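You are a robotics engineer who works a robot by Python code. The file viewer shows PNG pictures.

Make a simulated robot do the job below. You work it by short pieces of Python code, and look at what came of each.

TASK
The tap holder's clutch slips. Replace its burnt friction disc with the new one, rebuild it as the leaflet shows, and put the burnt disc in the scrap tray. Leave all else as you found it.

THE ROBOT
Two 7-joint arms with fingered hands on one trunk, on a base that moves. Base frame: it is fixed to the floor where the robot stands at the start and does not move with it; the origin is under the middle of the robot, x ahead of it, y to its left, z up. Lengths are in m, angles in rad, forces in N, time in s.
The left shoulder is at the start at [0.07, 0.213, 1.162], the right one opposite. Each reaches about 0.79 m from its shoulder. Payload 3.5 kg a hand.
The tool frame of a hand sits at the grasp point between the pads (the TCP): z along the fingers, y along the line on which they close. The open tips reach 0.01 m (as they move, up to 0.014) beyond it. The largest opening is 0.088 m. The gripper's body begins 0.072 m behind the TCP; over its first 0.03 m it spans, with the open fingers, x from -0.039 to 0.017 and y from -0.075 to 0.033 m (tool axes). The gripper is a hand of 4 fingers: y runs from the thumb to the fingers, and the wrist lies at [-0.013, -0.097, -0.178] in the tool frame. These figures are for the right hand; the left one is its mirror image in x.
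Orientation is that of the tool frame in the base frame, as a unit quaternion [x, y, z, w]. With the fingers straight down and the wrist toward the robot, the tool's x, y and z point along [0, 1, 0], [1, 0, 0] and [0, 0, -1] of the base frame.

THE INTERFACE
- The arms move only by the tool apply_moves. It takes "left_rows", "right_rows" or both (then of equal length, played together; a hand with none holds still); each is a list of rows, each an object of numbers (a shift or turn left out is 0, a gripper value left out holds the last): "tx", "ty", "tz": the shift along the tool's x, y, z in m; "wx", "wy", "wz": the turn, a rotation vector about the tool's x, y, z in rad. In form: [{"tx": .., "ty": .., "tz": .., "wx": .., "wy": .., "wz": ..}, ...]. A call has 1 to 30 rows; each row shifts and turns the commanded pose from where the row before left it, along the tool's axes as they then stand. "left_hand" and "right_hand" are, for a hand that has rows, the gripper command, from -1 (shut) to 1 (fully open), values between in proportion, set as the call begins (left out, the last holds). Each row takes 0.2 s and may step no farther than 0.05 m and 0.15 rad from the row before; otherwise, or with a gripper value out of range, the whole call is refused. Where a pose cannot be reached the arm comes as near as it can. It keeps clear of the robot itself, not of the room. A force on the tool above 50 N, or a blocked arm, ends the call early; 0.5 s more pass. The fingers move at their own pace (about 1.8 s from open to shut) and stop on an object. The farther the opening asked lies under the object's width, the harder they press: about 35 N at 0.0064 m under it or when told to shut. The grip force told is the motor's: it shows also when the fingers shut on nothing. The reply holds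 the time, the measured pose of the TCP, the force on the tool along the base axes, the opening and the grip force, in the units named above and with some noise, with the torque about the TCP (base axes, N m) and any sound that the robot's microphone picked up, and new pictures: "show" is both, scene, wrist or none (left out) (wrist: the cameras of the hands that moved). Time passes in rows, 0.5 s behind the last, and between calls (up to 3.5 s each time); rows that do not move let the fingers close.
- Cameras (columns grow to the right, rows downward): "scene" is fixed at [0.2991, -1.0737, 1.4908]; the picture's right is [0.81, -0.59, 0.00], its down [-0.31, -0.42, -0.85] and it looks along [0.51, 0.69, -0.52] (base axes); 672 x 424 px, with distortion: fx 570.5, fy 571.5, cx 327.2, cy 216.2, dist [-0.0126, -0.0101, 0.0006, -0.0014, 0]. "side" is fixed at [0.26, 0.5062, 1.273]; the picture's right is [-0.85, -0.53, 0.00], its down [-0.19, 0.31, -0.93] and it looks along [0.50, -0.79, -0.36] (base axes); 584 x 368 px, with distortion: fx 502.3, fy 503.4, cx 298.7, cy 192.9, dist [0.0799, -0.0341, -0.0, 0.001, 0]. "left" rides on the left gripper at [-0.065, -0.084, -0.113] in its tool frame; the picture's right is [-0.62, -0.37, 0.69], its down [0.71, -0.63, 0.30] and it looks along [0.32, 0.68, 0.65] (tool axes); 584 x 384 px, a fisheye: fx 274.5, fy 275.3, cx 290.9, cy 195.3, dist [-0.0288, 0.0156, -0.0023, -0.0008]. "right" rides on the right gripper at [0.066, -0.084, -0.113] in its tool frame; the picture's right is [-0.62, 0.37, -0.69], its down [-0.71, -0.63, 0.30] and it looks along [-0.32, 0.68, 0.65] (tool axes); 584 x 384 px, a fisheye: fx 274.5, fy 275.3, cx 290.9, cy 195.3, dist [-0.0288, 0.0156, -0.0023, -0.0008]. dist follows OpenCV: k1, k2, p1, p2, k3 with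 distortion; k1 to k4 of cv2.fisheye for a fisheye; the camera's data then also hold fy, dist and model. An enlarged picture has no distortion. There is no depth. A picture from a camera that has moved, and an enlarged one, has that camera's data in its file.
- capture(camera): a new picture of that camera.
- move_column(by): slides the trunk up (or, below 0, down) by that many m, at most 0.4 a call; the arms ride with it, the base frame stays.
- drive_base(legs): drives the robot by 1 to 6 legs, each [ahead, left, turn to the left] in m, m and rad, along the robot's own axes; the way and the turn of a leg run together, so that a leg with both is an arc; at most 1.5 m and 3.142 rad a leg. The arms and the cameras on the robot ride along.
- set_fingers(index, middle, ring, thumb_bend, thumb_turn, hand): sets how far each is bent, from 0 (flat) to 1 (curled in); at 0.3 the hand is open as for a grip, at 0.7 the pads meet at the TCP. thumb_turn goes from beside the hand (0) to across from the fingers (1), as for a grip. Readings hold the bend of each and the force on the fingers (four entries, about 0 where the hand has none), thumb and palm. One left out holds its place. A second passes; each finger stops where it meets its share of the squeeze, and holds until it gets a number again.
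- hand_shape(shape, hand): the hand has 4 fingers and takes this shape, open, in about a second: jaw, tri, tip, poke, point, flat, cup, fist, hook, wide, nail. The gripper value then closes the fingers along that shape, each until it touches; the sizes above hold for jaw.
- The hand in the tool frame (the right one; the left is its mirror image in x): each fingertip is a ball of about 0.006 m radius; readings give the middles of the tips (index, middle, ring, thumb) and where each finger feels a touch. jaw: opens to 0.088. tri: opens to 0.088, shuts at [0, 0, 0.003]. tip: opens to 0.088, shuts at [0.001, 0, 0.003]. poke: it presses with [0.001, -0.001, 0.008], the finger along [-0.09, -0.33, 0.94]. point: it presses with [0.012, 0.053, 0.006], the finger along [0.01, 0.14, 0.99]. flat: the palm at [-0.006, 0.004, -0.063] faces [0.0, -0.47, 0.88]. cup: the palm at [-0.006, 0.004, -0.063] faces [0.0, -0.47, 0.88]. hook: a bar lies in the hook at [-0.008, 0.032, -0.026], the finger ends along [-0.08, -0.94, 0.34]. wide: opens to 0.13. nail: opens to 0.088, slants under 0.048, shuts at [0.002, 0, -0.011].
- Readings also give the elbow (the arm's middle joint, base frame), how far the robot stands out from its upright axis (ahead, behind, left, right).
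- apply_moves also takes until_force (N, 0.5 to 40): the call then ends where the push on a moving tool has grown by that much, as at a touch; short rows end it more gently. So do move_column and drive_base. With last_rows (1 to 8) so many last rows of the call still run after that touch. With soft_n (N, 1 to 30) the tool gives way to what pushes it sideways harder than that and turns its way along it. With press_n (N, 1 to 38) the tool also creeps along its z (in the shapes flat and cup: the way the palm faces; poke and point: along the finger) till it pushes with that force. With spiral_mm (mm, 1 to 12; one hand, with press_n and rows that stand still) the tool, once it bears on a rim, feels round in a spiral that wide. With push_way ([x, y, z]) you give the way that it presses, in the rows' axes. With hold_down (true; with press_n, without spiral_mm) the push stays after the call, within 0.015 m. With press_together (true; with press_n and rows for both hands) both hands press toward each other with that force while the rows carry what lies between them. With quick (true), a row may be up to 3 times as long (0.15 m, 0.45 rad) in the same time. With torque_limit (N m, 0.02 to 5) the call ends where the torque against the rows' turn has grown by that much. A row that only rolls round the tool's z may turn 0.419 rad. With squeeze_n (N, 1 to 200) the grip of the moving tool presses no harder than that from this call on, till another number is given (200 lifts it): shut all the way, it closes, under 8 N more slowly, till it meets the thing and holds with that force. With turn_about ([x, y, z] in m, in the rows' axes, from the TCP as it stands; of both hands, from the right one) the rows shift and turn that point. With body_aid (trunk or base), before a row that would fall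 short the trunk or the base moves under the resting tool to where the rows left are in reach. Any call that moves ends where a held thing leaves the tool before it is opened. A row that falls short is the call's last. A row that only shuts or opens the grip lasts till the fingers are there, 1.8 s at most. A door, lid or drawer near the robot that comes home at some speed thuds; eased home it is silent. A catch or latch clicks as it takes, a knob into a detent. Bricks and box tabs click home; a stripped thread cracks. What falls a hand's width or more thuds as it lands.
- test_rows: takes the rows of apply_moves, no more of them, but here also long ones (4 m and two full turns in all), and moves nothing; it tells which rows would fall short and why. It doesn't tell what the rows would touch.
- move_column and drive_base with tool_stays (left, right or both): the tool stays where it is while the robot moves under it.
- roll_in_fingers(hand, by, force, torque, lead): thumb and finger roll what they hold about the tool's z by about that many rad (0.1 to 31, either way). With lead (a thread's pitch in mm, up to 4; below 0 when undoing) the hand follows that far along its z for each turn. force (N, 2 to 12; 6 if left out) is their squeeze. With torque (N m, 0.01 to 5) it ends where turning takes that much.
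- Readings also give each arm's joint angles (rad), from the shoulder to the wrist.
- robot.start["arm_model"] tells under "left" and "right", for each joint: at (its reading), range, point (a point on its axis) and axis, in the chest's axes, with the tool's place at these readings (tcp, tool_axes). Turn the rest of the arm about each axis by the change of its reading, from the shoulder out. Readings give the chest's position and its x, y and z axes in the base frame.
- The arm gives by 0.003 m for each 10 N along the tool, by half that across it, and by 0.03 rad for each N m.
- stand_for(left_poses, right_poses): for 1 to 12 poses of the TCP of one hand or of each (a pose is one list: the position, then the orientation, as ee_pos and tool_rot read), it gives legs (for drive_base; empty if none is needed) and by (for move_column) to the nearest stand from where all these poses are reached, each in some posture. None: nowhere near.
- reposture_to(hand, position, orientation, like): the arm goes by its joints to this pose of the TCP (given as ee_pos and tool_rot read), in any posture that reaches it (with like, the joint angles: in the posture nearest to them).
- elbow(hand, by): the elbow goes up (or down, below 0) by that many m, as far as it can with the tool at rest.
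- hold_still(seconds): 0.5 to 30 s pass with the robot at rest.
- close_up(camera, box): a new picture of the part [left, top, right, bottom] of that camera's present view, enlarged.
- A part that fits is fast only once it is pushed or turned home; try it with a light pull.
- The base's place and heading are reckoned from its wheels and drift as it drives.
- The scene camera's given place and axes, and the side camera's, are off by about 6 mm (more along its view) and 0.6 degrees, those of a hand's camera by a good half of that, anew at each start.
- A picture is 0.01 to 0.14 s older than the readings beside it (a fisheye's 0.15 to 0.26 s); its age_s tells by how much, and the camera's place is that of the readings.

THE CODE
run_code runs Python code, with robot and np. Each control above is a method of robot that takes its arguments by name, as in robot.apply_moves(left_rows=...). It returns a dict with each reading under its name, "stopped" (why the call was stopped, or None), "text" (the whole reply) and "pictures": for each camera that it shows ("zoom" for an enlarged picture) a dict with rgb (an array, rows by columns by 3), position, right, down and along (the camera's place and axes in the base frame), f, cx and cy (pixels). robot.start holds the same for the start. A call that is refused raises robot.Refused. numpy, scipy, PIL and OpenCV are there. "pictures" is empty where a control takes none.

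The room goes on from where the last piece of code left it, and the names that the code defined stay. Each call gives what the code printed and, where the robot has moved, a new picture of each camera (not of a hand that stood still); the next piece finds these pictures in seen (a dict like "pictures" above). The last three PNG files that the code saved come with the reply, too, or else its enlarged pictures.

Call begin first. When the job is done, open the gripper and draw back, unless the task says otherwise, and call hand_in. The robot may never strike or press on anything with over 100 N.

Request:
begin()

```text
The code runs in /workdir/runs/start0.
time: 0.0
left_ee_pos: [0.5636, 0.001, 1.0898]
left_tool_rot: [0.707, 0.707, 0.0, 0.0]
left_ft_force: [0.3, 0.0, 0.5]
left_ft_torque: [-0.03, -0.01, 0.0]
left_finger_gap: 0.0874
left_gripper_force: 0.1
left_shape: jaw
left_bend: [0.3, 0.3, 0.3, 0.3, 0.97]
left_finger forces: [0.0, 0.0, 0.0, 0.0, 0.0, 0.0]
left_fingertips: [[-0.005, 0.0485, 0.0022], [0.0094, 0.0496, 0.0035], [0.0231, 0.0494, 0.0004], [0.0002, -0.0499, 0.0013]]
left_joint angles: [2.522, -0.087, 0.74, 1.546, 0.719, -0.319, 0.075]
left_elbow: [0.2571, 0.1647, 1.3886]
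right_ee_pos: [0.4085, -0.386, 1.0943]
right_tool_rot: [0.707, 0.707, 0.0, -0.001]
right_ft_force: [0.6, 0.2, -1.3]
right_ft_torque: [0.04, -0.01, 0.04]
right_finger_gap: 0.0877
right_gripper_force: 0.1
right_shape: jaw
right_bend: [0.3, 0.3, 0.3, 0.3, 0.97]
right_finger forces: [0.0, 0.0, 0.0, 0.0, 0.0, 0.1]
right_fingertips: [[0.0058, 0.0488, 0.0022], [-0.0094, 0.0502, 0.0026], [-0.0236, 0.05, 0.0001], [-0.0003, -0.0498, 0.0012]]
right_joint angles: [2.637, -0.162, -1.197, 2.143, -1.1, -0.19, -0.377]
right_elbow: [0.2191, -0.1903, 1.4148]
trunk travel left (down, up): [-0.725, 0.115]
robot x, y, heading: [0.0026, 0.0012, -0.005]
stands out: [0.626, 0.265, 0.272, 0.445]
chest position: [0.0026, -0.0016, 1.162]
chest axes: [[1.0, 0.0, -0.0029], [0.0, 1.0, 0.001], [0.0029, -0.001, 1.0]]
at 0 s; pictures: scene, right, left, side
```

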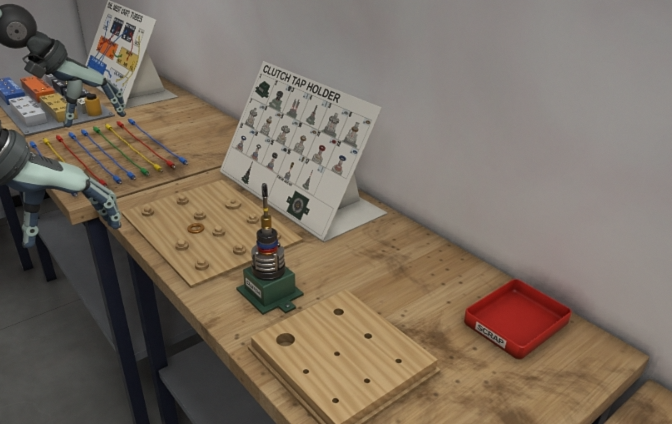

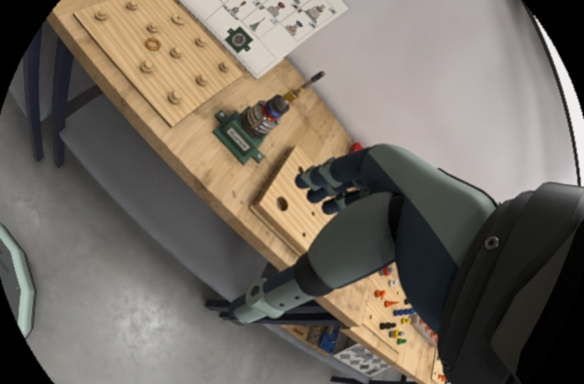

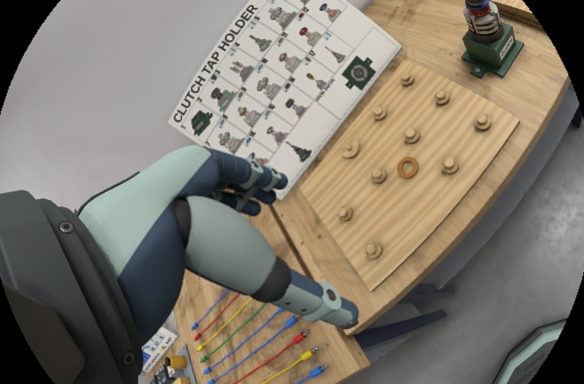

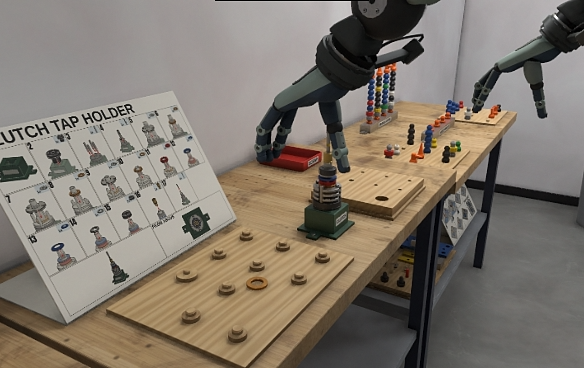

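```python
import numpy as np
from PIL import Image
print(robot.start.keys())
def save(p,name):
    Image.fromarray(p['rgb']).save(name)
def zoom(cam,box,name):
    r=robot.close_up(camera=cam,box=box); p=r['pictures']['zoom']; save(p,name); print(p['rgb'].shape,{k:v for k,v in p.items() if k!='rgb'}); return p
z1=zoom('scene',[215,55,390,245],'a.png')
z2=zoom('scene',[215,170,335,320],'b.png')
z3=zoom('side',[0,85,240,325],'c.png')
```

```text
dict_keys(['stopped', 'text', 'time', 'left_ee_pos', 'left_tool_rot', 'left_ft_force', 'left_ft_torque', 'left_finger_gap', 'left_gripper_force', 'left_shape', 'left_bend', 'left_finger forces', 'left_fingertips', 'left_joint angles', 'left_elbow', 'right_ee_pos', 'right_tool_rot', 'right_ft_force', 'right_ft_torque', 'right_finger_gap', 'right_gripper_force', 'right_shape', 'right_bend', 'right_finger forces', 'right_fingertips', 'right_joint angles', 'right_elbow', 'trunk travel left (down, up)', 'robot x, y, heading', 'stands out', 'chest position', 'chest axes', 'pictures', 'arm_model'])
(422, 672, 3) {'position': array([ 0.2991, -1.0737,  1.4908]), 'right': array([ 0.805 , -0.5932,  0.    ]), 'down': array([-0.3086, -0.4187, -0.8541]), 'along': array([ 0.5067,  0.6876, -0.5201]), 'f': 1268.2, 'cx': 390.7, 'cy': 358.4, 'age_s': 0.11}
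(422, 672, 3) {'position': array([ 0.2991, -1.0737,  1.4908]), 'right': array([ 0.805 , -0.5932,  0.    ]), 'down': array([-0.3086, -0.4187, -0.8541]), 'along': array([ 0.5067,  0.6876, -0.5201]), 'f': 1609.4, 'cx': 483.1, 'cy': 130.0, 'age_s': 0.11}
(372, 584, 3) {'position': array([0.26  , 0.5062, 1.273 ]), 'right': array([-0.8466, -0.5322,  0.    ]), 'down': array([-0.1942,  0.3089, -0.9311]), 'along': array([ 0.4955, -0.7882, -0.3649]), 'f': 784.8, 'cx': 466.0, 'cy': 167.4, 'age_s': 0.12}
at 0 s; pictures: a.png, b.png, c.png
```

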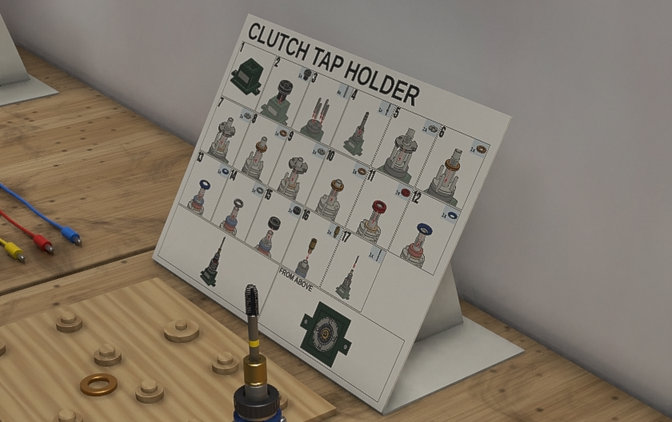

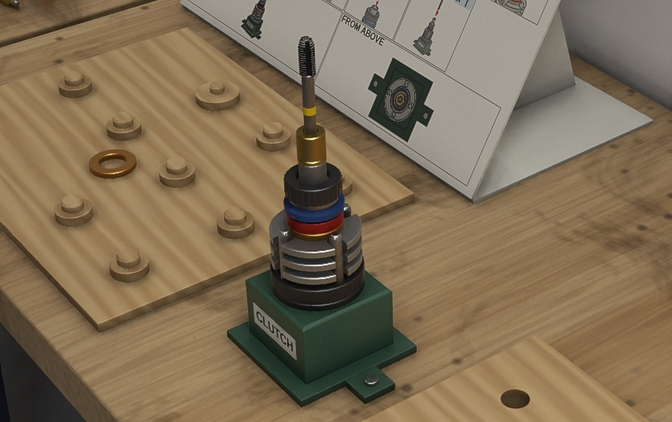

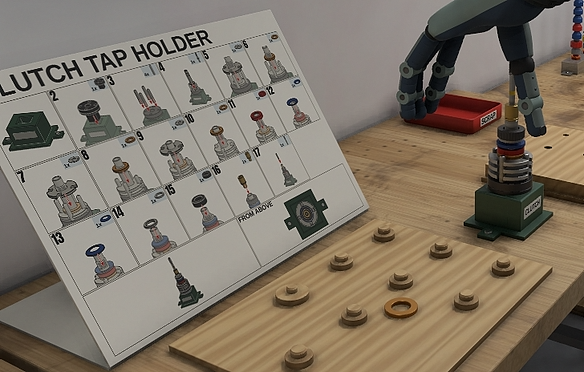

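```python
z1=zoom('side',[0,120,100,190],'a.png')
z2=zoom('side',[90,100,190,170],'b.png')
z3=zoom('side',[10,180,110,250],'c.png')
```

```text
(372, 584, 3) {'position': array([0.26  , 0.5062, 1.273 ]), 'right': array([-0.8466, -0.5322,  0.    ]), 'down': array([-0.1942,  0.3089, -0.9311]), 'along': array([ 0.4955, -0.7882, -0.3649]), 'f': 2709.4, 'cx': 1609.0, 'cy': 387.6, 'age_s': 0.12}
(372, 584, 3) {'position': array([0.26  , 0.5062, 1.273 ]), 'right': array([-0.8466, -0.5322,  0.    ]), 'down': array([-0.1942,  0.3089, -0.9311]), 'along': array([ 0.4955, -0.7882, -0.3649]), 'f': 2687.0, 'cx': 1133.0, 'cy': 493.1, 'age_s': 0.12}
(372, 584, 3) {'position': array([0.26  , 0.5062, 1.273 ]), 'right': array([-0.8466, -0.5322,  0.    ]), 'down': array([-0.1942,  0.3089, -0.9311]), 'along': array([ 0.4955, -0.7882, -0.3649]), 'f': 2703.0, 'cx': 1555.8, 'cy': 68.7, 'age_s': 0.12}
at 0 s; pictures: a.png, b.png, c.png
```

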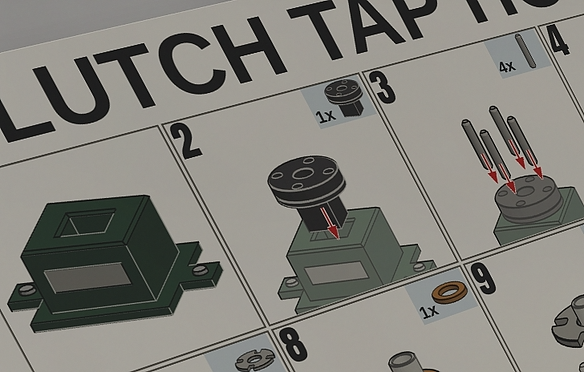

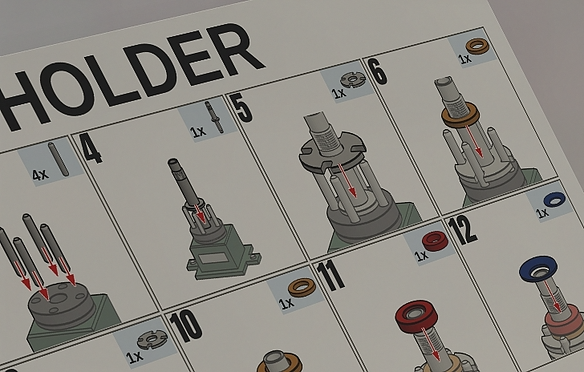

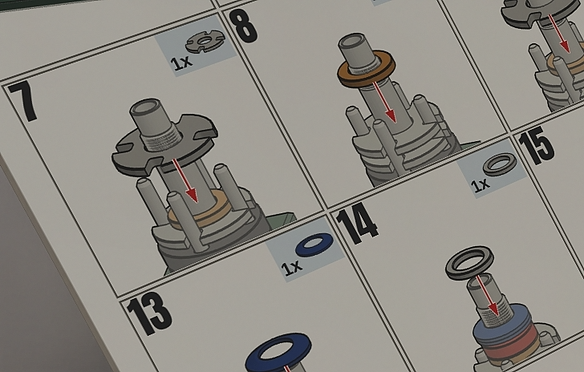

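```python
z1=zoom('side',[100,150,200,220],'a.png')
z2=zoom('side',[275,160,375,240],'b.png')
z3=zoom('scene',[215,220,327,290],'c.png')
```

```text
(372, 584, 3) {'position': array([0.26  , 0.5062, 1.273 ]), 'right': array([-0.8466, -0.5322,  0.    ]), 'down': array([-0.1942,  0.3089, -0.9311]), 'along': array([ 0.4955, -0.7882, -0.3649]), 'f': 2683.9, 'cx': 1080.4, 'cy': 228.0, 'age_s': 0.12}
(372, 584, 3) {'position': array([0.26  , 0.5062, 1.273 ]), 'right': array([-0.8466, -0.5322,  0.    ]), 'down': array([-0.1942,  0.3089, -0.9311]), 'along': array([ 0.4955, -0.7882, -0.3649]), 'f': 2344.7, 'cx': 169.5, 'cy': 153.0, 'age_s': 0.12}
(422, 672, 3) {'position': array([ 0.2991, -1.0737,  1.4908]), 'right': array([ 0.805 , -0.5932,  0.    ]), 'down': array([-0.3086, -0.4187, -0.8541]), 'along': array([ 0.5067,  0.6876, -0.5201]), 'f': 3423.9, 'cx': 672.9, 'cy': -21.3, 'age_s': 0.11}
at 0 s; pictures: a.png, b.png, c.png
```

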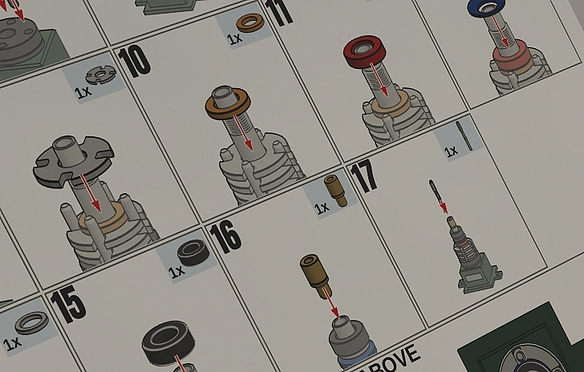

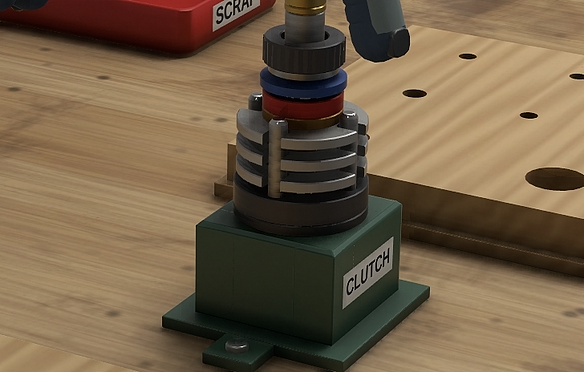

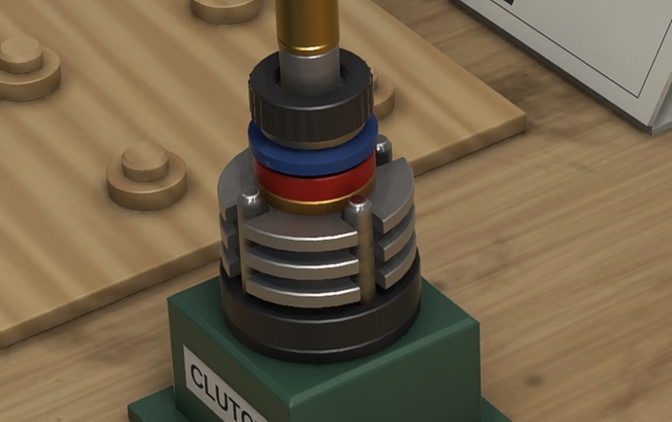

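```python
z1=zoom('side',[35,205,132,267],'a.png')
z2=zoom('side',[130,125,227,187],'b.png')
z3=zoom('side',[75,230,220,310],'c.png')
```

```text
(372, 584, 3) {'position': array([0.26  , 0.5062, 1.273 ]), 'right': array([-0.8466, -0.5322,  0.    ]), 'down': array([-0.1942,  0.3089, -0.9311]), 'along': array([ 0.4955, -0.7882, -0.3649]), 'f': 3045.9, 'cx': 1578.8, 'cy': -72.1, 'age_s': 0.12}
(372, 584, 3) {'position': array([0.26  , 0.5062, 1.273 ]), 'right': array([-0.8466, -0.5322,  0.    ]), 'down': array([-0.1942,  0.3089, -0.9311]), 'along': array([ 0.4955, -0.7882, -0.3649]), 'f': 3029.7, 'cx': 1012.6, 'cy': 407.3, 'age_s': 0.12}
(372, 584, 3) {'position': array([0.26  , 0.5062, 1.273 ]), 'right': array([-0.8466, -0.5322,  0.    ]), 'down': array([-0.1942,  0.3089, -0.9311]), 'along': array([ 0.4955, -0.7882, -0.3649]), 'f': 2058.3, 'cx': 904.6, 'cy': -127.0, 'age_s': 0.12}
at 0 s; pictures: a.png, b.png, c.png
```

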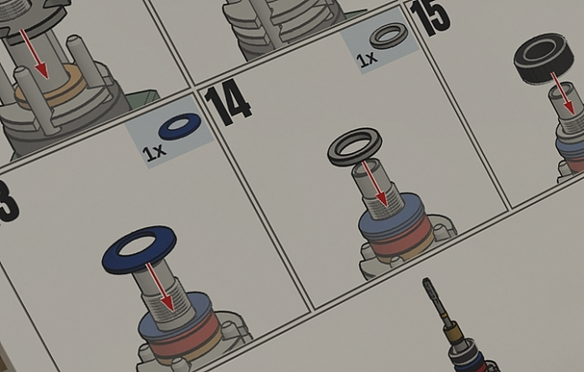

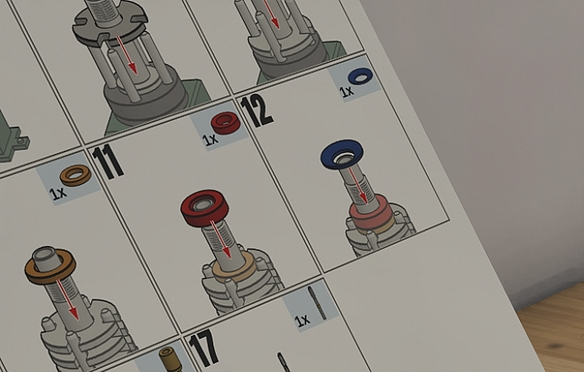

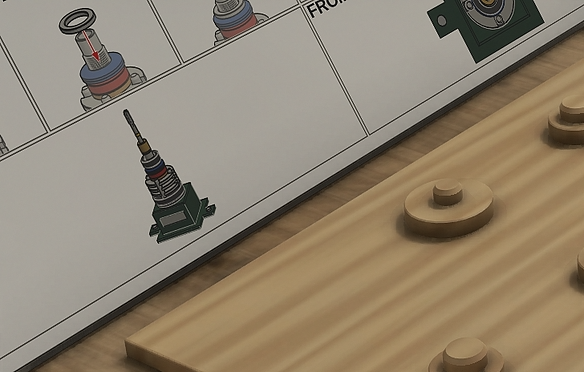

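```python
z1=zoom('scene',[115,170,310,295],'a.png')
z2=zoom('scene',[240,280,450,424],'b.png')
z3=zoom('scene',[210,175,322,245],'c.png')
```

```text
(422, 672, 3) {'position': array([ 0.2991, -1.0737,  1.4908]), 'right': array([ 0.805 , -0.5932,  0.    ]), 'down': array([-0.3086, -0.4187, -0.8541]), 'along': array([ 0.5067,  0.6876, -0.5201]), 'f': 1929.5, 'cx': 724.1, 'cy': 156.1, 'age_s': 0.11}
(422, 672, 3) {'position': array([ 0.2991, -1.0737,  1.4908]), 'right': array([ 0.805 , -0.5932,  0.    ]), 'down': array([-0.3086, -0.4187, -0.8541]), 'along': array([ 0.5067,  0.6876, -0.5201]), 'f': 1670.7, 'cx': 283.0, 'cy': -186.7, 'age_s': 0.11}
(422, 672, 3) {'position': array([ 0.2991, -1.0737,  1.4908]), 'right': array([ 0.805 , -0.5932,  0.    ]), 'down': array([-0.3086, -0.4187, -0.8541]), 'along': array([ 0.5067,  0.6876, -0.5201]), 'f': 3421.4, 'cx': 702.9, 'cy': 248.4, 'age_s': 0.11}
at 0 s; pictures: a.png, b.png, c.png
```

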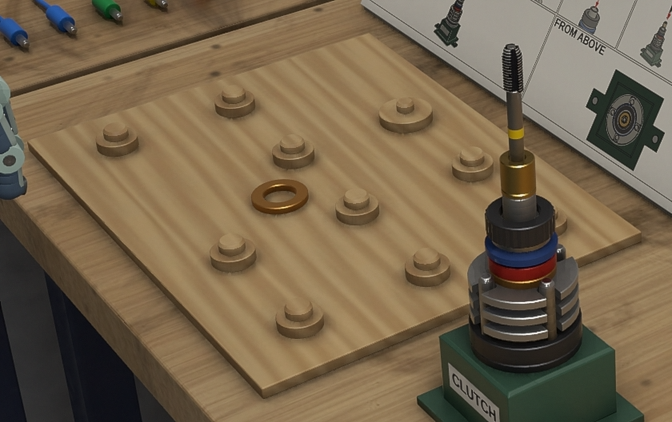

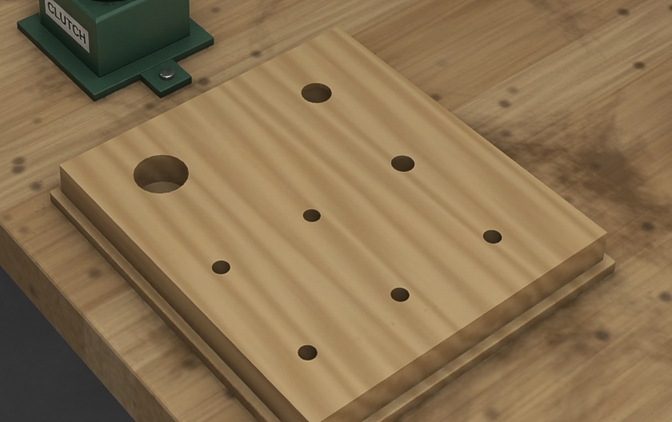

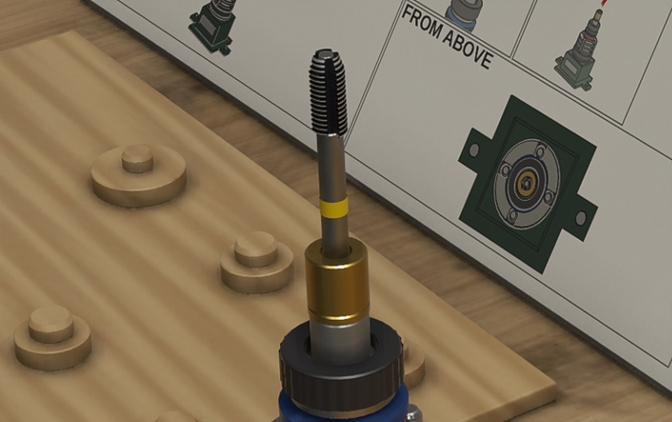

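```python
import cv2, json
from scipy.spatial.transform import Rotation as Rot
np.set_printoptions(precision=4,suppress=True,linewidth=150)
S0=robot.start['pictures']
for k,p in S0.items(): print(k,{a:b for a,b in p.items() if a!='rgb'})
def camR(p): 
    R=np.array([p['right'],p['down'],p['along']],float).T
    U,_,Vt=np.linalg.svd(R); return U@Vt
def Kof(p): return np.array([[p['f'],0,p['cx']],[0,p.get('fy',p['f']),p['cy']],[0,0,1.]])
def undist(p,uv):
    uv=np.array(uv,float).reshape(-1,1,2)
    if 'dist' in p and p['dist'] is not None:
        if 'fish' in str(p.get('model','')): n=cv2.fisheye.undistortPoints(uv,Kof(p),np.array(p['dist'],float))
        else: n=cv2.undistortPoints(uv,Kof(p),np.array(p['dist'],float))
        return n.reshape(-1,2)
    return (uv.reshape(-1,2)-[p['cx'],p['cy']])/p['f']
def ray(p,uv):
    n=undist(p,uv)[0]; d=camR(p)@np.array([n[0],n[1],1]); return np.array(p['position'],float),d/np.linalg.norm(d)
def proj(p,X):
    X=np.array(X,float).reshape(-1,3); c=(X-p['position'])@camR(p)
    if 'dist' in p and p['dist'] is not None:
        if 'fish' in str(p.get('model','')): uv,_=cv2.fisheye.projectPoints(c.reshape(-1,1,3),np.zeros(3),np.zeros(3),Kof(p),np.array(p['dist'],float))
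        else: uv,_=cv2.projectPoints(c,np.zeros(3),np.zeros(3),Kof(p),np.array(p['dist'],float))
        return uv.reshape(-1,2)
    return c[:,:2]/c[:,2:]*p['f']+[p['cx'],p['cy']]
def tri(*obs):
    A=np.zeros((3,3));b=np.zeros(3);rs=[ray(p,uv) for p,uv in obs]
    for o,d in rs:
        M=np.eye(3)-np.outer(d,d);A+=M;b+=M@o
    X=np.linalg.solve(A,b)
    return X,[round(float(np.linalg.norm(np.cross(X-o,d))),4) for o,d in rs]
def onz(p,uv,z):
    o,d=ray(p,uv); return o+d*(z-o[2])/d[2]
print('disc',tri((S0['scene'],(196,228)),(S0['side'],(257,283)),(S0['left'],(407,167)),(S0['right'],(152,44))))
print('tap top',tri((S0['scene'],(264.5,184)),(S0['right'],(323,74))))
print('nut',tri((S0['scene'],(267,233)),(S0['side'],(327,168)),(S0['right'],(281,103))))
print('board corner',tri((S0['scene'],(191,284)),(S0['side'],(354,256)),(S0['left'],(520,121)),(S0['right'],(171,123))))
print('big hole',tri((S0['scene'],(285,339)),(S0['side'],(381,198)),(S0['right'],(282,204))))
print(robot.start['arm_model'])
```

```text
scene {'position': array([ 0.2991, -1.0737,  1.4908]), 'right': array([ 0.805 , -0.5932,  0.    ]), 'down': array([-0.3086, -0.4187, -0.8541]), 'along': array([ 0.5067,  0.6876, -0.5201]), 'f': 570.5, 'cx': 327.2, 'cy': 216.2, 'fy': 571.5, 'dist': array([-0.0126, -0.0101,  0.0006, -0.0014,  0.    ]), 'model': 'radial', 'age_s': 0.11}
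right {'position': array([ 0.3258, -0.3218,  1.2069]), 'right': array([ 0.369 , -0.6214,  0.6912]), 'down': array([-0.6297, -0.7141, -0.3059]), 'along': array([ 0.6837, -0.3223, -0.6548]), 'f': 274.5, 'cx': 290.9, 'cy': 195.3, 'fy': 275.3, 'dist': array([-0.0288,  0.0156, -0.0023, -0.0008]), 'model': 'fisheye', 'age_s': 0.188}
left {'position': array([ 0.4781, -0.0649,  1.2016]), 'right': array([-0.3673, -0.6194, -0.6939]), 'down': array([-0.6309,  0.7141, -0.3034]), 'along': array([ 0.6835,  0.3263, -0.653 ]), 'f': 274.5, 'cx': 290.9, 'cy': 195.3, 'fy': 275.3, 'dist': array([-0.0288,  0.0156, -0.0023, -0.0008]), 'model': 'fisheye', 'age_s': 0.237}
side {'position': array([0.26  , 0.5062, 1.273 ]), 'right': array([-0.8466, -0.5322,  0.    ]), 'down': array([-0.1942,  0.3089, -0.9311]), 'along': array([ 0.4955, -0.7882, -0.3649]), 'f': 502.3, 'cx': 298.7, 'cy': 192.9, 'fy': 503.4, 'dist': array([ 0.0799, -0.0341, -0.    ,  0.001 ,  0.    ]), 'model': 'radial', 'age_s': 0.12}
disc (array([ 0.7003, -0.0744,  0.8311]), [0.014, 0.0062, 0.0094, 0.0052])
tap top (array([ 0.7084, -0.3447,  1.0491]), [0.0014, 0.0014])
nut (array([ 0.7175, -0.3394,  0.9503]), [0.0077, 0.0058, 0.0054])
board corner (array([ 0.6069, -0.2439,  0.8312]), [0.0119, 0.0052, 0.0066, 0.0052])
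big hole (array([ 0.6575, -0.4856,  0.849 ]), [0.0098, 0.006, 0.0066])
{'left': {'at': [2.5213, -0.08744, 0.74002, 1.54619, 0.7189, -0.31992, 0.07435], 'range': [[-1.15192, 2.96706], [-0.40143, 2.56563], [-2.56563, 2.56563], [0.03491, 2.51327], [-1.46608, 1.46608], [-2.00713, 2.00713], [-3.00197, 3.00197]], 'point': [[0.0667, 0.1466, 0.0002], [0.0667, 0.2141, 0.0001], [0.1177, 0.2064, 0.0721], [0.2533, 0.1691, 0.2261], [0.3985, 0.0176, 0.1492], [0.4582, 0.016, 0.1083], [0.4915, 0.016, 0.0646]], 'axis': [[0.0, -1.0, 0.001], [-0.8154, 0.0006, 0.5789], [-0.5767, 0.0866, -0.8123], [0.5872, 0.7352, -0.3385], [0.5626, -0.07, 0.8238], [-0.0586, -0.9973, -0.0447], [-0.6059, -0.0001, 0.7955]], 'slides': [False, False, False, False, False, False, False], 'tcp': [0.556, 0.0034, -0.069], 'tool_axes': [[-0.0005, 1.0, -0.0003], [1.0, 0.0005, 0.0051], [0.0051, -0.0003, -1.0]]}, 'right': {'at': [2.63667, -0.16284, -1.19695, 2.14396, -1.09921, -0.19024, -0.37769], 'range': [[-1.15192, 2.96706], [-0.40143, 2.56563], [-2.56563, 2.56563], [0.03491, 2.51327], [-1.46608, 1.46608], [-2.00713, 2.00713], [-3.00197, 3.00197]], 'point': [[0.0667, -0.1442, 0.0005], [0.0667, -0.2117, 0.0006], [0.1087, -0.1973, 0.0771], [0.2182, -0.1902, 0.2545], [0.2519, -0.3913, 0.163], [0.3051, -0.3963, 0.1142], [0.3384, -0.3963, 0.0704]], 'axis': [[0.0, -1.0, 0.001], [0.8766, -0.0005, -0.4813], [0.4749, 0.163, 0.8648], [0.7875, 0.3599, -0.5003], [-0.6121, 0.3612, -0.7035], [-0.2931, -0.9298, -0.2224], [0.6055, -0.0005, -0.7958]], 'slides': [False, False, False, False, False, False, False], 'tcp': [0.4028, -0.3839, -0.0632], 'tool_axes': [[-0.0004, 1.0, -0.001], [1.0, 0.0004, 0.0046], [0.0046, -0.001, -1.0]]}}
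at 0 s; pictures: none, as the robot has not moved
```

```python
import time
print('tray',onz(S0['scene'],(517,322),0.83))
t0=time.time()
for i in range(4):
    r=robot.hold_still(seconds=0.5)
    print(r['right_ee_pos'],r['right_tool_rot'],r['right_ft_force'],r['robot x, y, heading'],r['chest position'])
print(time.time()-t0)
r=robot.hand_shape(shape='tip',hand='right'); print(r['text'])
z1=zoom('scene',[0,120,200,260],'a.png')
r=robot.hand_shape(shape='nail',hand='right'); print(r['right_fingertips'],r['right_finger_gap'],r['right_bend'])
z1=zoom('scene',[0,120,200,260],'b.png')
```

```text
tray [ 0.9984 -0.6726  0.83  ]
[0.4081, -0.3858, 1.0944] [0.707, 0.707, 0.0, -0.001] [-0.1, 1.0, -0.3] [0.0026, 0.0012, -0.005] [0.0026, -0.0016, 1.162]
[0.4081, -0.3859, 1.0944] [0.707, 0.707, 0.0, -0.001] [-0.3, -0.6, -0.4] [0.0026, 0.0012, -0.005] [0.0026, -0.0016, 1.162]
[0.4081, -0.3859, 1.0943] [0.707, 0.707, 0.0, -0.001] [0.3, 0.4, -0.4] [0.0026, 0.0012, -0.005] [0.0026, -0.0016, 1.162]
[0.4081, -0.3859, 1.0944] [0.707, 0.707, 0.0, -0.001] [1.1, -0.1, 0.3] [0.0026, 0.0012, -0.005] [0.0026, -0.0016, 1.162]
1.2183637619018555
time: 2.9
left_ee_pos: [0.5632, 0.001, 1.0901]
left_tool_rot: [0.707, 0.707, 0.0, -0.002]
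left_ft_force: [0.1, -0.4, -0.2]
left_ft_torque: [0.01, -0.04, 0.03]
left_finger_gap: 0.0874
left_gripper_force: 0.0
left_shape: jaw
left_bend: [0.3, 0.3, 0.3, 0.3, 0.97]
left_finger forces: [0.0, 0.0, 0.0, 0.1, 0.1, 0.1]
left_fingertips: [[-0.005, 0.0485, 0.0022], [0.0094, 0.0496, 0.0035], [0.0231, 0.0494, 0.0004], [0.0002, -0.0499, 0.0013]]
left_joint angles: [2.522, -0.087, 0.74, 1.546, 0.719, -0.323, 0.073]
left_elbow: [0.258, 0.166, 1.3906]
right_ee_pos: [0.4081, -0.3859, 1.0944]
right_tool_rot: [0.707, 0.707, 0.0, -0.001]
right_ft_force: [0.6, -0.1, -0.3]
right_ft_torque: [0.01, 0.02, 0.02]
right_finger_gap: 0.086
right_gripper_force: 0.1
right_shape: tip
right_bend: [0.31, 0.9, 0.92, 0.33, 0.97]
right_finger forces: [0.0, 0.1, 0.1, 0.0, 0.0, 0.0]
right_fingertips: [[-0.0003, 0.0479, 0.0021], [-0.0076, -0.003, -0.034], [-0.0209, -0.0066, -0.0425], [-0.0003, -0.0498, 0.0012]]
right_joint angles: [2.637, -0.162, -1.197, 2.145, -1.1, -0.192, -0.377]
right_elbow: [0.2209, -0.1934, 1.4152]
trunk travel left (down, up): [-0.725, 0.115]
robot x, y, heading: [0.0026, 0.0012, -0.005]
stands out: [0.626, 0.265, 0.272, 0.445]
chest position: [0.0026, -0.0016, 1.162]
chest axes: [[1.0, 0.0, -0.0028], [0.0, 1.0, 0.001], [0.0028, -0.001, 1.0]]
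(422, 672, 3) {'position': array([ 0.2991, -1.0737,  1.4908]), 'right': array([ 0.805 , -0.5932,  0.    ]), 'down': array([-0.3086, -0.4187, -0.8541]), 'along': array([ 0.5067,  0.6876, -0.5201]), 'f': 1717.4, 'cx': 1021.6, 'cy': 290.5, 'age_s': 0.122}
[[-0.0003, 0.0479, 0.0021], [-0.0067, -0.0025, -0.04], [-0.0213, -0.0062, -0.0461], [-0.0003, -0.0498, 0.0012]] 0.086 [0.31, 0.93, 0.95, 0.3, 0.97]
(422, 672, 3) {'position': array([ 0.2991, -1.0737,  1.4908]), 'right': array([ 0.805 , -0.5932,  0.    ]), 'down': array([-0.3086, -0.4187, -0.8541]), 'along': array([ 0.5067,  0.6876, -0.5201]), 'f': 1717.4, 'cx': 1021.6, 'cy': 290.5, 'age_s': 0.123}
at 4 s; pictures: scene, side, a.png, b.png
```

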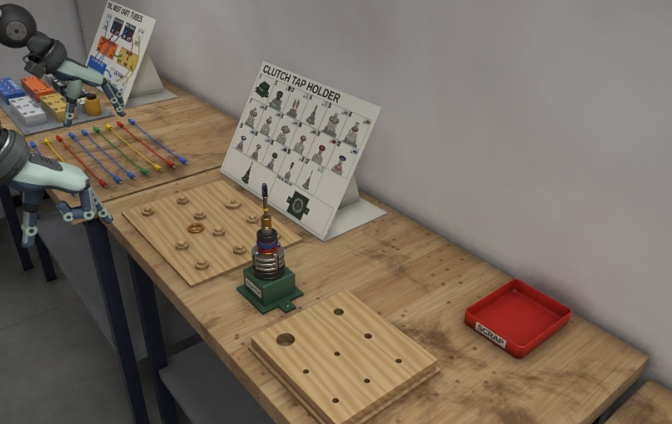

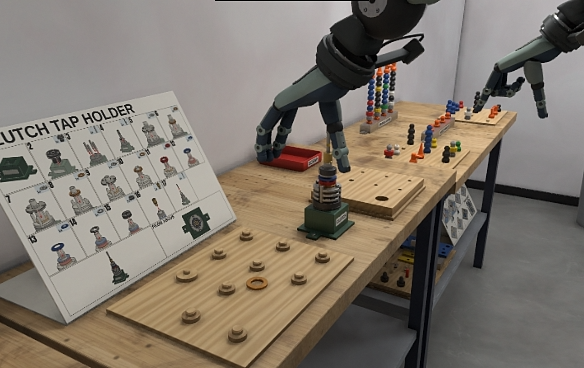

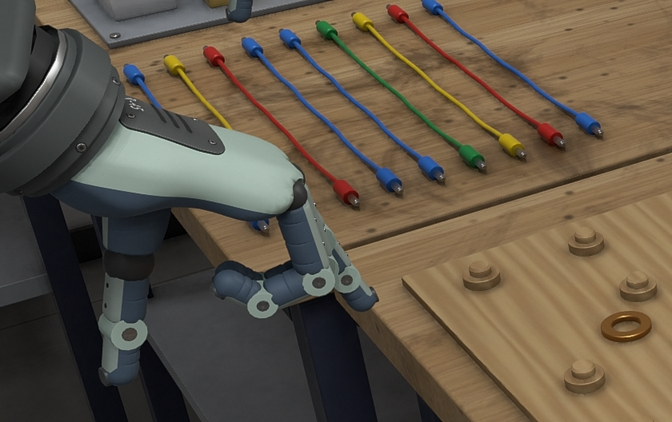

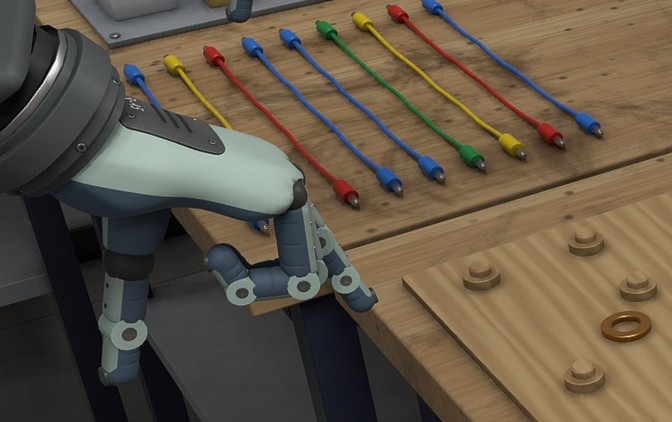

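```python
pl=[(407,79),(442,98),(483,122),(379,113),(412,135),(450,165),(351,149),(378,175),(346,213),(374,250)]
for uv in pl: print(uv,onz(S0['left'],uv,0.84))
for uv in [(285,339),(339,311),(368,336),(337,353),(306,371),(398,361),(367,381),(335,400)]: print('hole',onz(S0['scene'],uv,0.85))
LAST={'r':r}
def upd(r): LAST['r']=r; return r
def pose(h='right',r=None):
    r=r or LAST['r']; return np.array(r[h+'_ee_pos']),Rot.from_quat(r[h+'_tool_rot']).as_matrix()
RD=np.array([[0,1,0],[1,0,0],[0,0,-1.]]).T
def Rz(d): return Rot.from_euler('z',d,degrees=True).as_matrix()
def Rx(d): return Rot.from_euler('x',d,degrees=True).as_matrix()
def Ry(d): return Rot.from_euler('y',d,degrees=True).as_matrix()
def q(R): return Rot.from_matrix(R).as_quat().tolist()
def mkrows(p0,R0,p1,R1,step=0.03,astep=0.12,n=None):
    w=Rot.from_matrix(R0.T@R1).as_rotvec()
    n=n or max(1,int(np.ceil(np.linalg.norm(p1-p0)/step)),int(np.ceil(np.linalg.norm(w)/astep)))
    rows=[];Rp=R0
    for i in range(n):
        t=Rp.T@(p1-p0)/n
        rows.append(dict(tx=t[0],ty=t[1],tz=t[2],wx=w[0]/n,wy=w[1]/n,wz=w[2]/n)); Rp=Rp@Rot.from_rotvec(w/n).as_matrix()
    return [{k:float(v) for k,v in r.items()} for r in rows]
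P=[[0.715,-0.34,0.88],[0.715,-0.34,1.08],[0.78,-0.46,0.88],[0.78,-0.52,0.95],[0.65,-0.2,0.84],[0.82,-0.19,0.84],[0.65,0.0,0.84],[0.75,0.0,0.84],[0.83,-0.03,0.84]]
print(robot.stand_for(right_poses=[p+q(RD) for p in P]))
```

```text
(407, 79) [ 0.826  -0.2033  0.84  ]
(442, 98) [ 0.7396 -0.2047  0.84  ]
(483, 122) [ 0.6554 -0.2083  0.84  ]
(379, 113) [ 0.8236 -0.1182  0.84  ]
(412, 135) [ 0.7375 -0.1222  0.84  ]
(450, 165) [ 0.6525 -0.1239  0.84  ]
(351, 149) [ 0.8173 -0.0346  0.84  ]
(378, 175) [ 0.7352 -0.0366  0.84  ]
(346, 213) [0.73   0.0446 0.84  ]
(374, 250) [0.646  0.0425 0.84  ]
hole [ 0.646  -0.4895  0.85  ]
hole [ 0.7563 -0.4871  0.85  ]
hole [ 0.757 -0.563  0.85 ]
hole [ 0.6941 -0.5634  0.85  ]
hole [ 0.6344 -0.5654  0.85  ]
hole [ 0.7588 -0.6322  0.85  ]
hole [ 0.6953 -0.6347  0.85  ]
hole [ 0.6364 -0.6348  0.85  ]
{'stopped': None, 'text': 'legs: [[0.3, -0.075, 0.0]]\nby: 0.0', 'legs': [[0.3, -0.075, 0.0]], 'by': 0.0, 'pictures': {}}
at 4 s; pictures: scene, side
```

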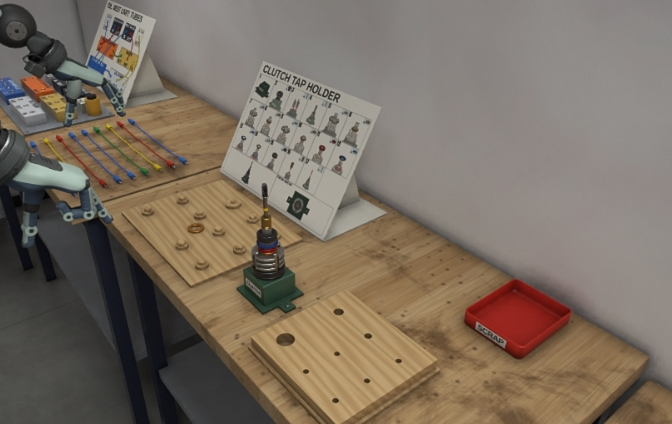

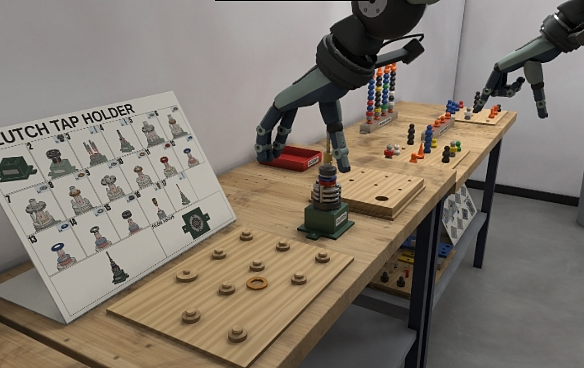

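```python
def mv(h,p1,R1=None,step=0.03,astep=0.12,n=None,grip=None,extra=0,**kw):
    p0,R0=pose(h); R1=R0 if R1 is None else R1
    rows=mkrows(p0,R0,np.array(p1,float),R1,step,astep,n)+[{'tx':0.0}]*extra
    while rows:
        a={h+'_rows':rows[:30]}; rows=rows[30:]
        if grip is not None: a[h+'_hand']=grip; grip=None
        r=upd(robot.apply_moves(**a,**kw))
        if r['stopped']: print('STOPPED',r['stopped']); break
    return r
def err(h,p1,R1):
    p,R=pose(h); return (np.array(p1)-p)*1000, np.degrees(Rot.from_matrix(R1@R.T).as_rotvec())
def tst(h,p1,R1):
    p0,R0=pose(h); rows=mkrows(p0,R0,np.array(p1,float),R1,0.06,0.2)
    return robot.test_rows(**{h+'_rows':rows})['text']
for z in (0.1,0.2,0.3): print(z,onz(S0['left'],(520,335),z),onz(S0['left'],(550,322),z),onz(S0['right'],(32,285),z),onz(S0['right'],(20,250),z))
print('shelf',tri((S0['scene'],(160,372)),(S0['right'],(62,133))))
print('leg foot',onz(S0['right'],(40,160),0),onz(S0['right'],(57,166),0),onz(S0['right'],(210,305),0))
print('edge',onz(S0['right'],(150,150),0.825),onz(S0['right'],(260,240),0.825),onz(S0['left'],(480,210),0.825))
print(tst('left',[0.33,0.2,1.09],RD))
print(tst('right',[0.33,-0.386,1.12],RD))
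```

```text
0.1 [ 0.2948 -0.0138  0.1   ] [ 0.2496 -0.1287  0.1   ] [ 0.2024 -0.1751  0.1   ] [ 0.258 -0.057  0.1  ]
0.2 [ 0.3114 -0.0184  0.2   ] [ 0.2703 -0.1229  0.2   ] [ 0.2135 -0.1883  0.2   ] [ 0.2641 -0.0809  0.2   ]
0.3 [ 0.328  -0.0231  0.3   ] [ 0.2911 -0.1171  0.3   ] [ 0.2247 -0.2016  0.3   ] [ 0.2703 -0.1049  0.3   ]
shelf (array([0.5965, 0.0658, 0.3501]), [0.0148, 0.0148])
leg foot [0.5668 0.1918 0.    ] [0.6151 0.1148 0.    ] [ 0.6696 -0.8388  0.    ]
edge [ 0.5512 -0.258   0.825 ] [ 0.5878 -0.5015  0.825 ] [ 0.5788 -0.1087  0.825 ]
left hand would fall short: row 5, 6 (row 5: joint 4 at its end (1 is at the shoulder); short by 0.013 m and 0.0 rad; the last pose is in reach with the trunk moved by -0.1 m; with body_aid the robot looks for a place from which the rows are in reach)
left fingertips at the last pose, as now bent (base frame): [[0.376, 0.196, 1.087], [0.377, 0.21, 1.086], [0.377, 0.224, 1.089], [0.277, 0.201, 1.087]]
every row is in reach
right fingertips at the last pose, as now bent (base frame): [[0.378, -0.385, 1.12], [0.327, -0.392, 1.162], [0.324, -0.406, 1.168], [0.28, -0.385, 1.121]]
at 4 s; pictures: scene, side
```

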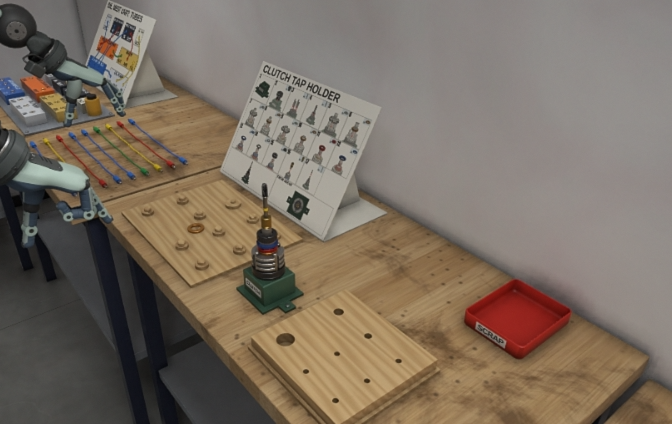

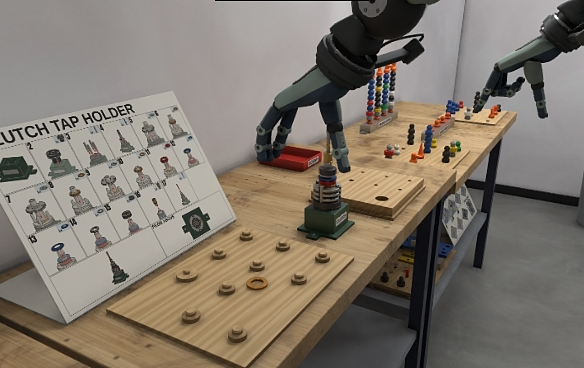

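```python
r=mv('left',[0.40,0.22,1.06],RD)
r=mv('right',[0.35,-0.386,1.12],RD)
print(r['stands out'])
r=upd(robot.drive_base(legs=[[0.22,-0.08,0.005]]))
print(r['text'])
```

```text
[0.462, 0.265, 0.497, 0.449]
time: 10.7
left_ee_pos: [0.6165, 0.1462, 1.0586]
left_tool_rot: [0.705, 0.709, -0.001, 0.001]
left_ft_force: [0.9, -0.2, -0.6]
left_ft_torque: [-0.01, 0.03, -0.03]
left_finger_gap: 0.0874
left_gripper_force: 0.0
left_shape: jaw
left_bend: [0.3, 0.3, 0.3, 0.3, 0.97]
left_finger forces: [0.0, 0.0, 0.0, 0.0, 0.0, 0.1]
left_fingertips: [[-0.005, 0.0485, 0.0022], [0.0094, 0.0496, 0.0035], [0.0231, 0.0494, 0.0004], [0.0002, -0.0499, 0.0013]]
left_joint angles: [2.848, 0.852, 0.726, 2.492, 1.049, 0.014, -0.106]
left_elbow: [0.3681, 0.346, 1.3545]
right_ee_pos: [0.5699, -0.4633, 1.1201]
right_tool_rot: [0.705, 0.709, -0.001, -0.001]
right_ft_force: [0.0, -0.7, -0.5]
right_ft_torque: [0.01, -0.01, -0.01]
right_finger_gap: 0.086
right_gripper_force: 0.2
right_shape: nail
right_bend: [0.31, 0.93, 0.95, 0.3, 0.97]
right_finger forces: [0.0, 0.0, 0.1, 0.0, 0.0, 0.0]
right_fingertips: [[-0.0003, 0.0479, 0.0021], [-0.0067, -0.0025, -0.04], [-0.0213, -0.0062, -0.0461], [-0.0003, -0.0498, 0.0012]]
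right_joint angles: [2.773, -0.187, -1.339, 2.265, -1.122, -0.342, -0.522]
right_elbow: [0.4001, -0.2581, 1.4347]
trunk travel left (down, up): [-0.725, 0.115]
robot x, y, heading: [0.2178, -0.0726, 0.005]
stands out: [0.464, 0.265, 0.496, 0.449]
chest position: [0.221, -0.0759, 1.161]
chest axes: [[1.0, 0.0051, -0.0034], [-0.0051, 1.0, 0.0002], [0.0034, -0.0002, 1.0]]
at 11 s; pictures: scene, right, left, side
```

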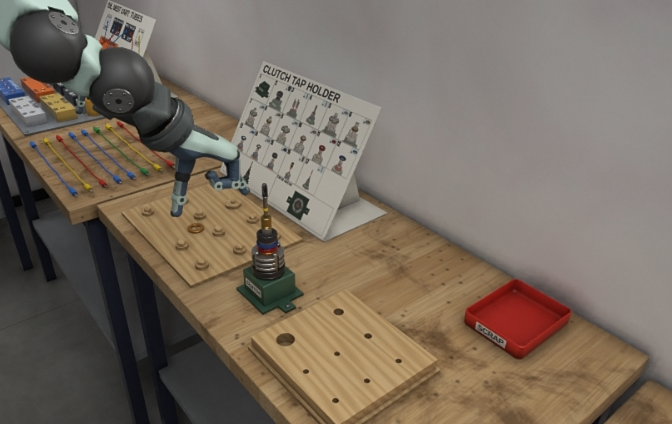

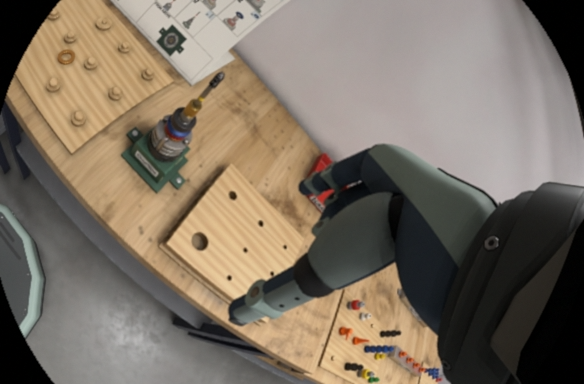

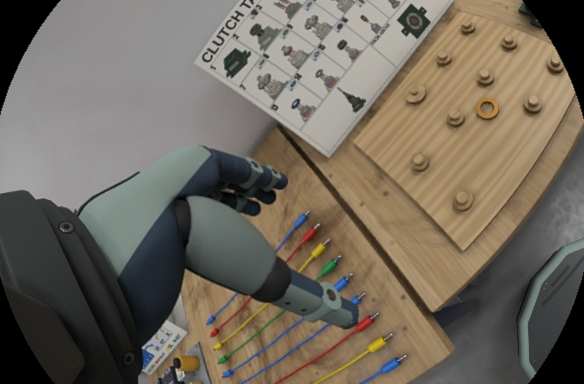

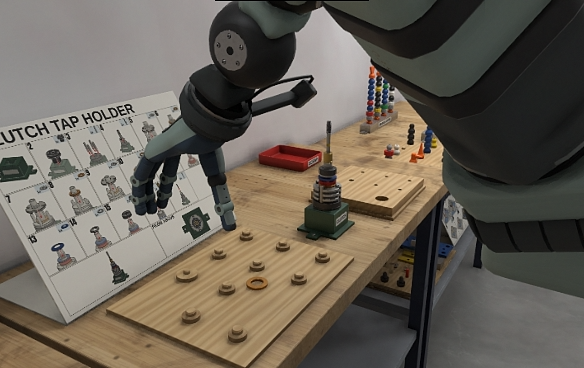

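```python
CAMOFF={'right':np.array([0.066,-0.084,-0.113]),'left':np.array([-0.065,-0.084,-0.113])}
MOUNT={}
for h in ('right','left'):
    p,R=pose(h,robot.start); c=S0[h]
    MOUNT[h]=(R.T@(c['position']-p),R.T@camR(c)); print(h,MOUNT[h])
def camnow(cam):
    if cam in('scene','side'): return S0[cam]
    p,R=pose(cam); c=dict(S0[cam]); Rc=R@MOUNT[cam][1]
    c.update(position=p+R@MOUNT[cam][0],right=Rc[:,0],down=Rc[:,1],along=Rc[:,2]); return c
SHOTS=[]
def look(cam,X,w=98,name=None):
    c=camnow(cam); u,v=proj(c,X)[0]; H,W=S0[cam]['rgb'].shape[:2]; hh=w*H/W
    u=min(max(u,w/2),W-w/2); v=min(max(v,hh/2),H-hh/2)
    box=[int(round(u-w/2)),int(round(v-hh/2)),int(round(u+w/2)),int(round(v+hh/2))]
    r=robot.close_up(camera=cam,box=box); p=dict(r['pictures']['zoom']); p['cam']=cam
    if 'right_ee_pos' in r: upd(r)
    if cam in MOUNT: p['tcp']=pose(cam)
    p['id']=len(SHOTS); SHOTS.append(p)
    if name: save(p,name)
    return p
def cap(cam,name=None):
    r=robot.capture(camera=cam); p=dict(r['pictures'][cam]); p['cam']=cam
    if 'right_ee_pos' in r: upd(r)
    if cam in MOUNT: p['tcp']=pose(cam)
    p['id']=len(SHOTS); SHOTS.append(p)
    if name: save(p,name)
    return p
R1=Ry(-25)@RD
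print(tst('right',[0.63,-0.45,0.99],R1))
r=mv('right',[0.63,-0.45,0.99],R1)
print(err('right',[0.63,-0.45,0.99],R1),r['right_joint angles'],r['chest position'])
c=cap('right')
a=look('right',[0.715,-0.34,0.93],130,'a.png'); print({k:v for k,v in a.items() if k!='rgb'})
b=look('right',[0.715,-0.34,1.0],150,'b.png')
```

```text
right (array([ 0.0644, -0.0829, -0.1124]), array([[-0.6204, -0.7145, -0.3232],
       [ 0.368 , -0.6292,  0.6846],
       [-0.6926,  0.3058,  0.6533]]))
left (array([-0.0659, -0.0855, -0.1118]), array([[-0.6194,  0.7141,  0.3263],
       [-0.3673, -0.6309,  0.6834],
       [ 0.6939,  0.3034,  0.653 ]]))
every row is in reach
right fingertips at the last pose, as now bent (base frame): [[0.674, -0.448, 1.009], [0.61, -0.455, 1.025], [0.605, -0.469, 1.03], [0.585, -0.448, 0.968]]
(array([ 0.7, -2.6, -0.2]), array([ 0.1758, -0.1709, -0.044 ])) [2.576, 0.473, -0.956, 2.454, -1.229, 0.489, -1.29] [0.2184, -0.0763, 1.1621]
{'position': array([ 0.5077, -0.381 ,  1.0562]), 'right': array([ 0.0445, -0.6205,  0.783 ]), 'down': array([-0.4453, -0.7139, -0.5405]), 'along': array([ 0.8943, -0.3246, -0.308 ]), 'f': 813.7, 'cx': 799.6, 'cy': 531.5, 'age_s': 0.187, 'cam': 'right', 'tcp': (array([ 0.6293, -0.4474,  0.9902]), array([[-0.0008,  0.9076,  0.4199],
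       [ 1.    ,  0.002 , -0.0025],
       [-0.0031,  0.4199, -0.9076]])), 'id': 1}
at 12 s; pictures: scene, right, side, a.png, b.png
```

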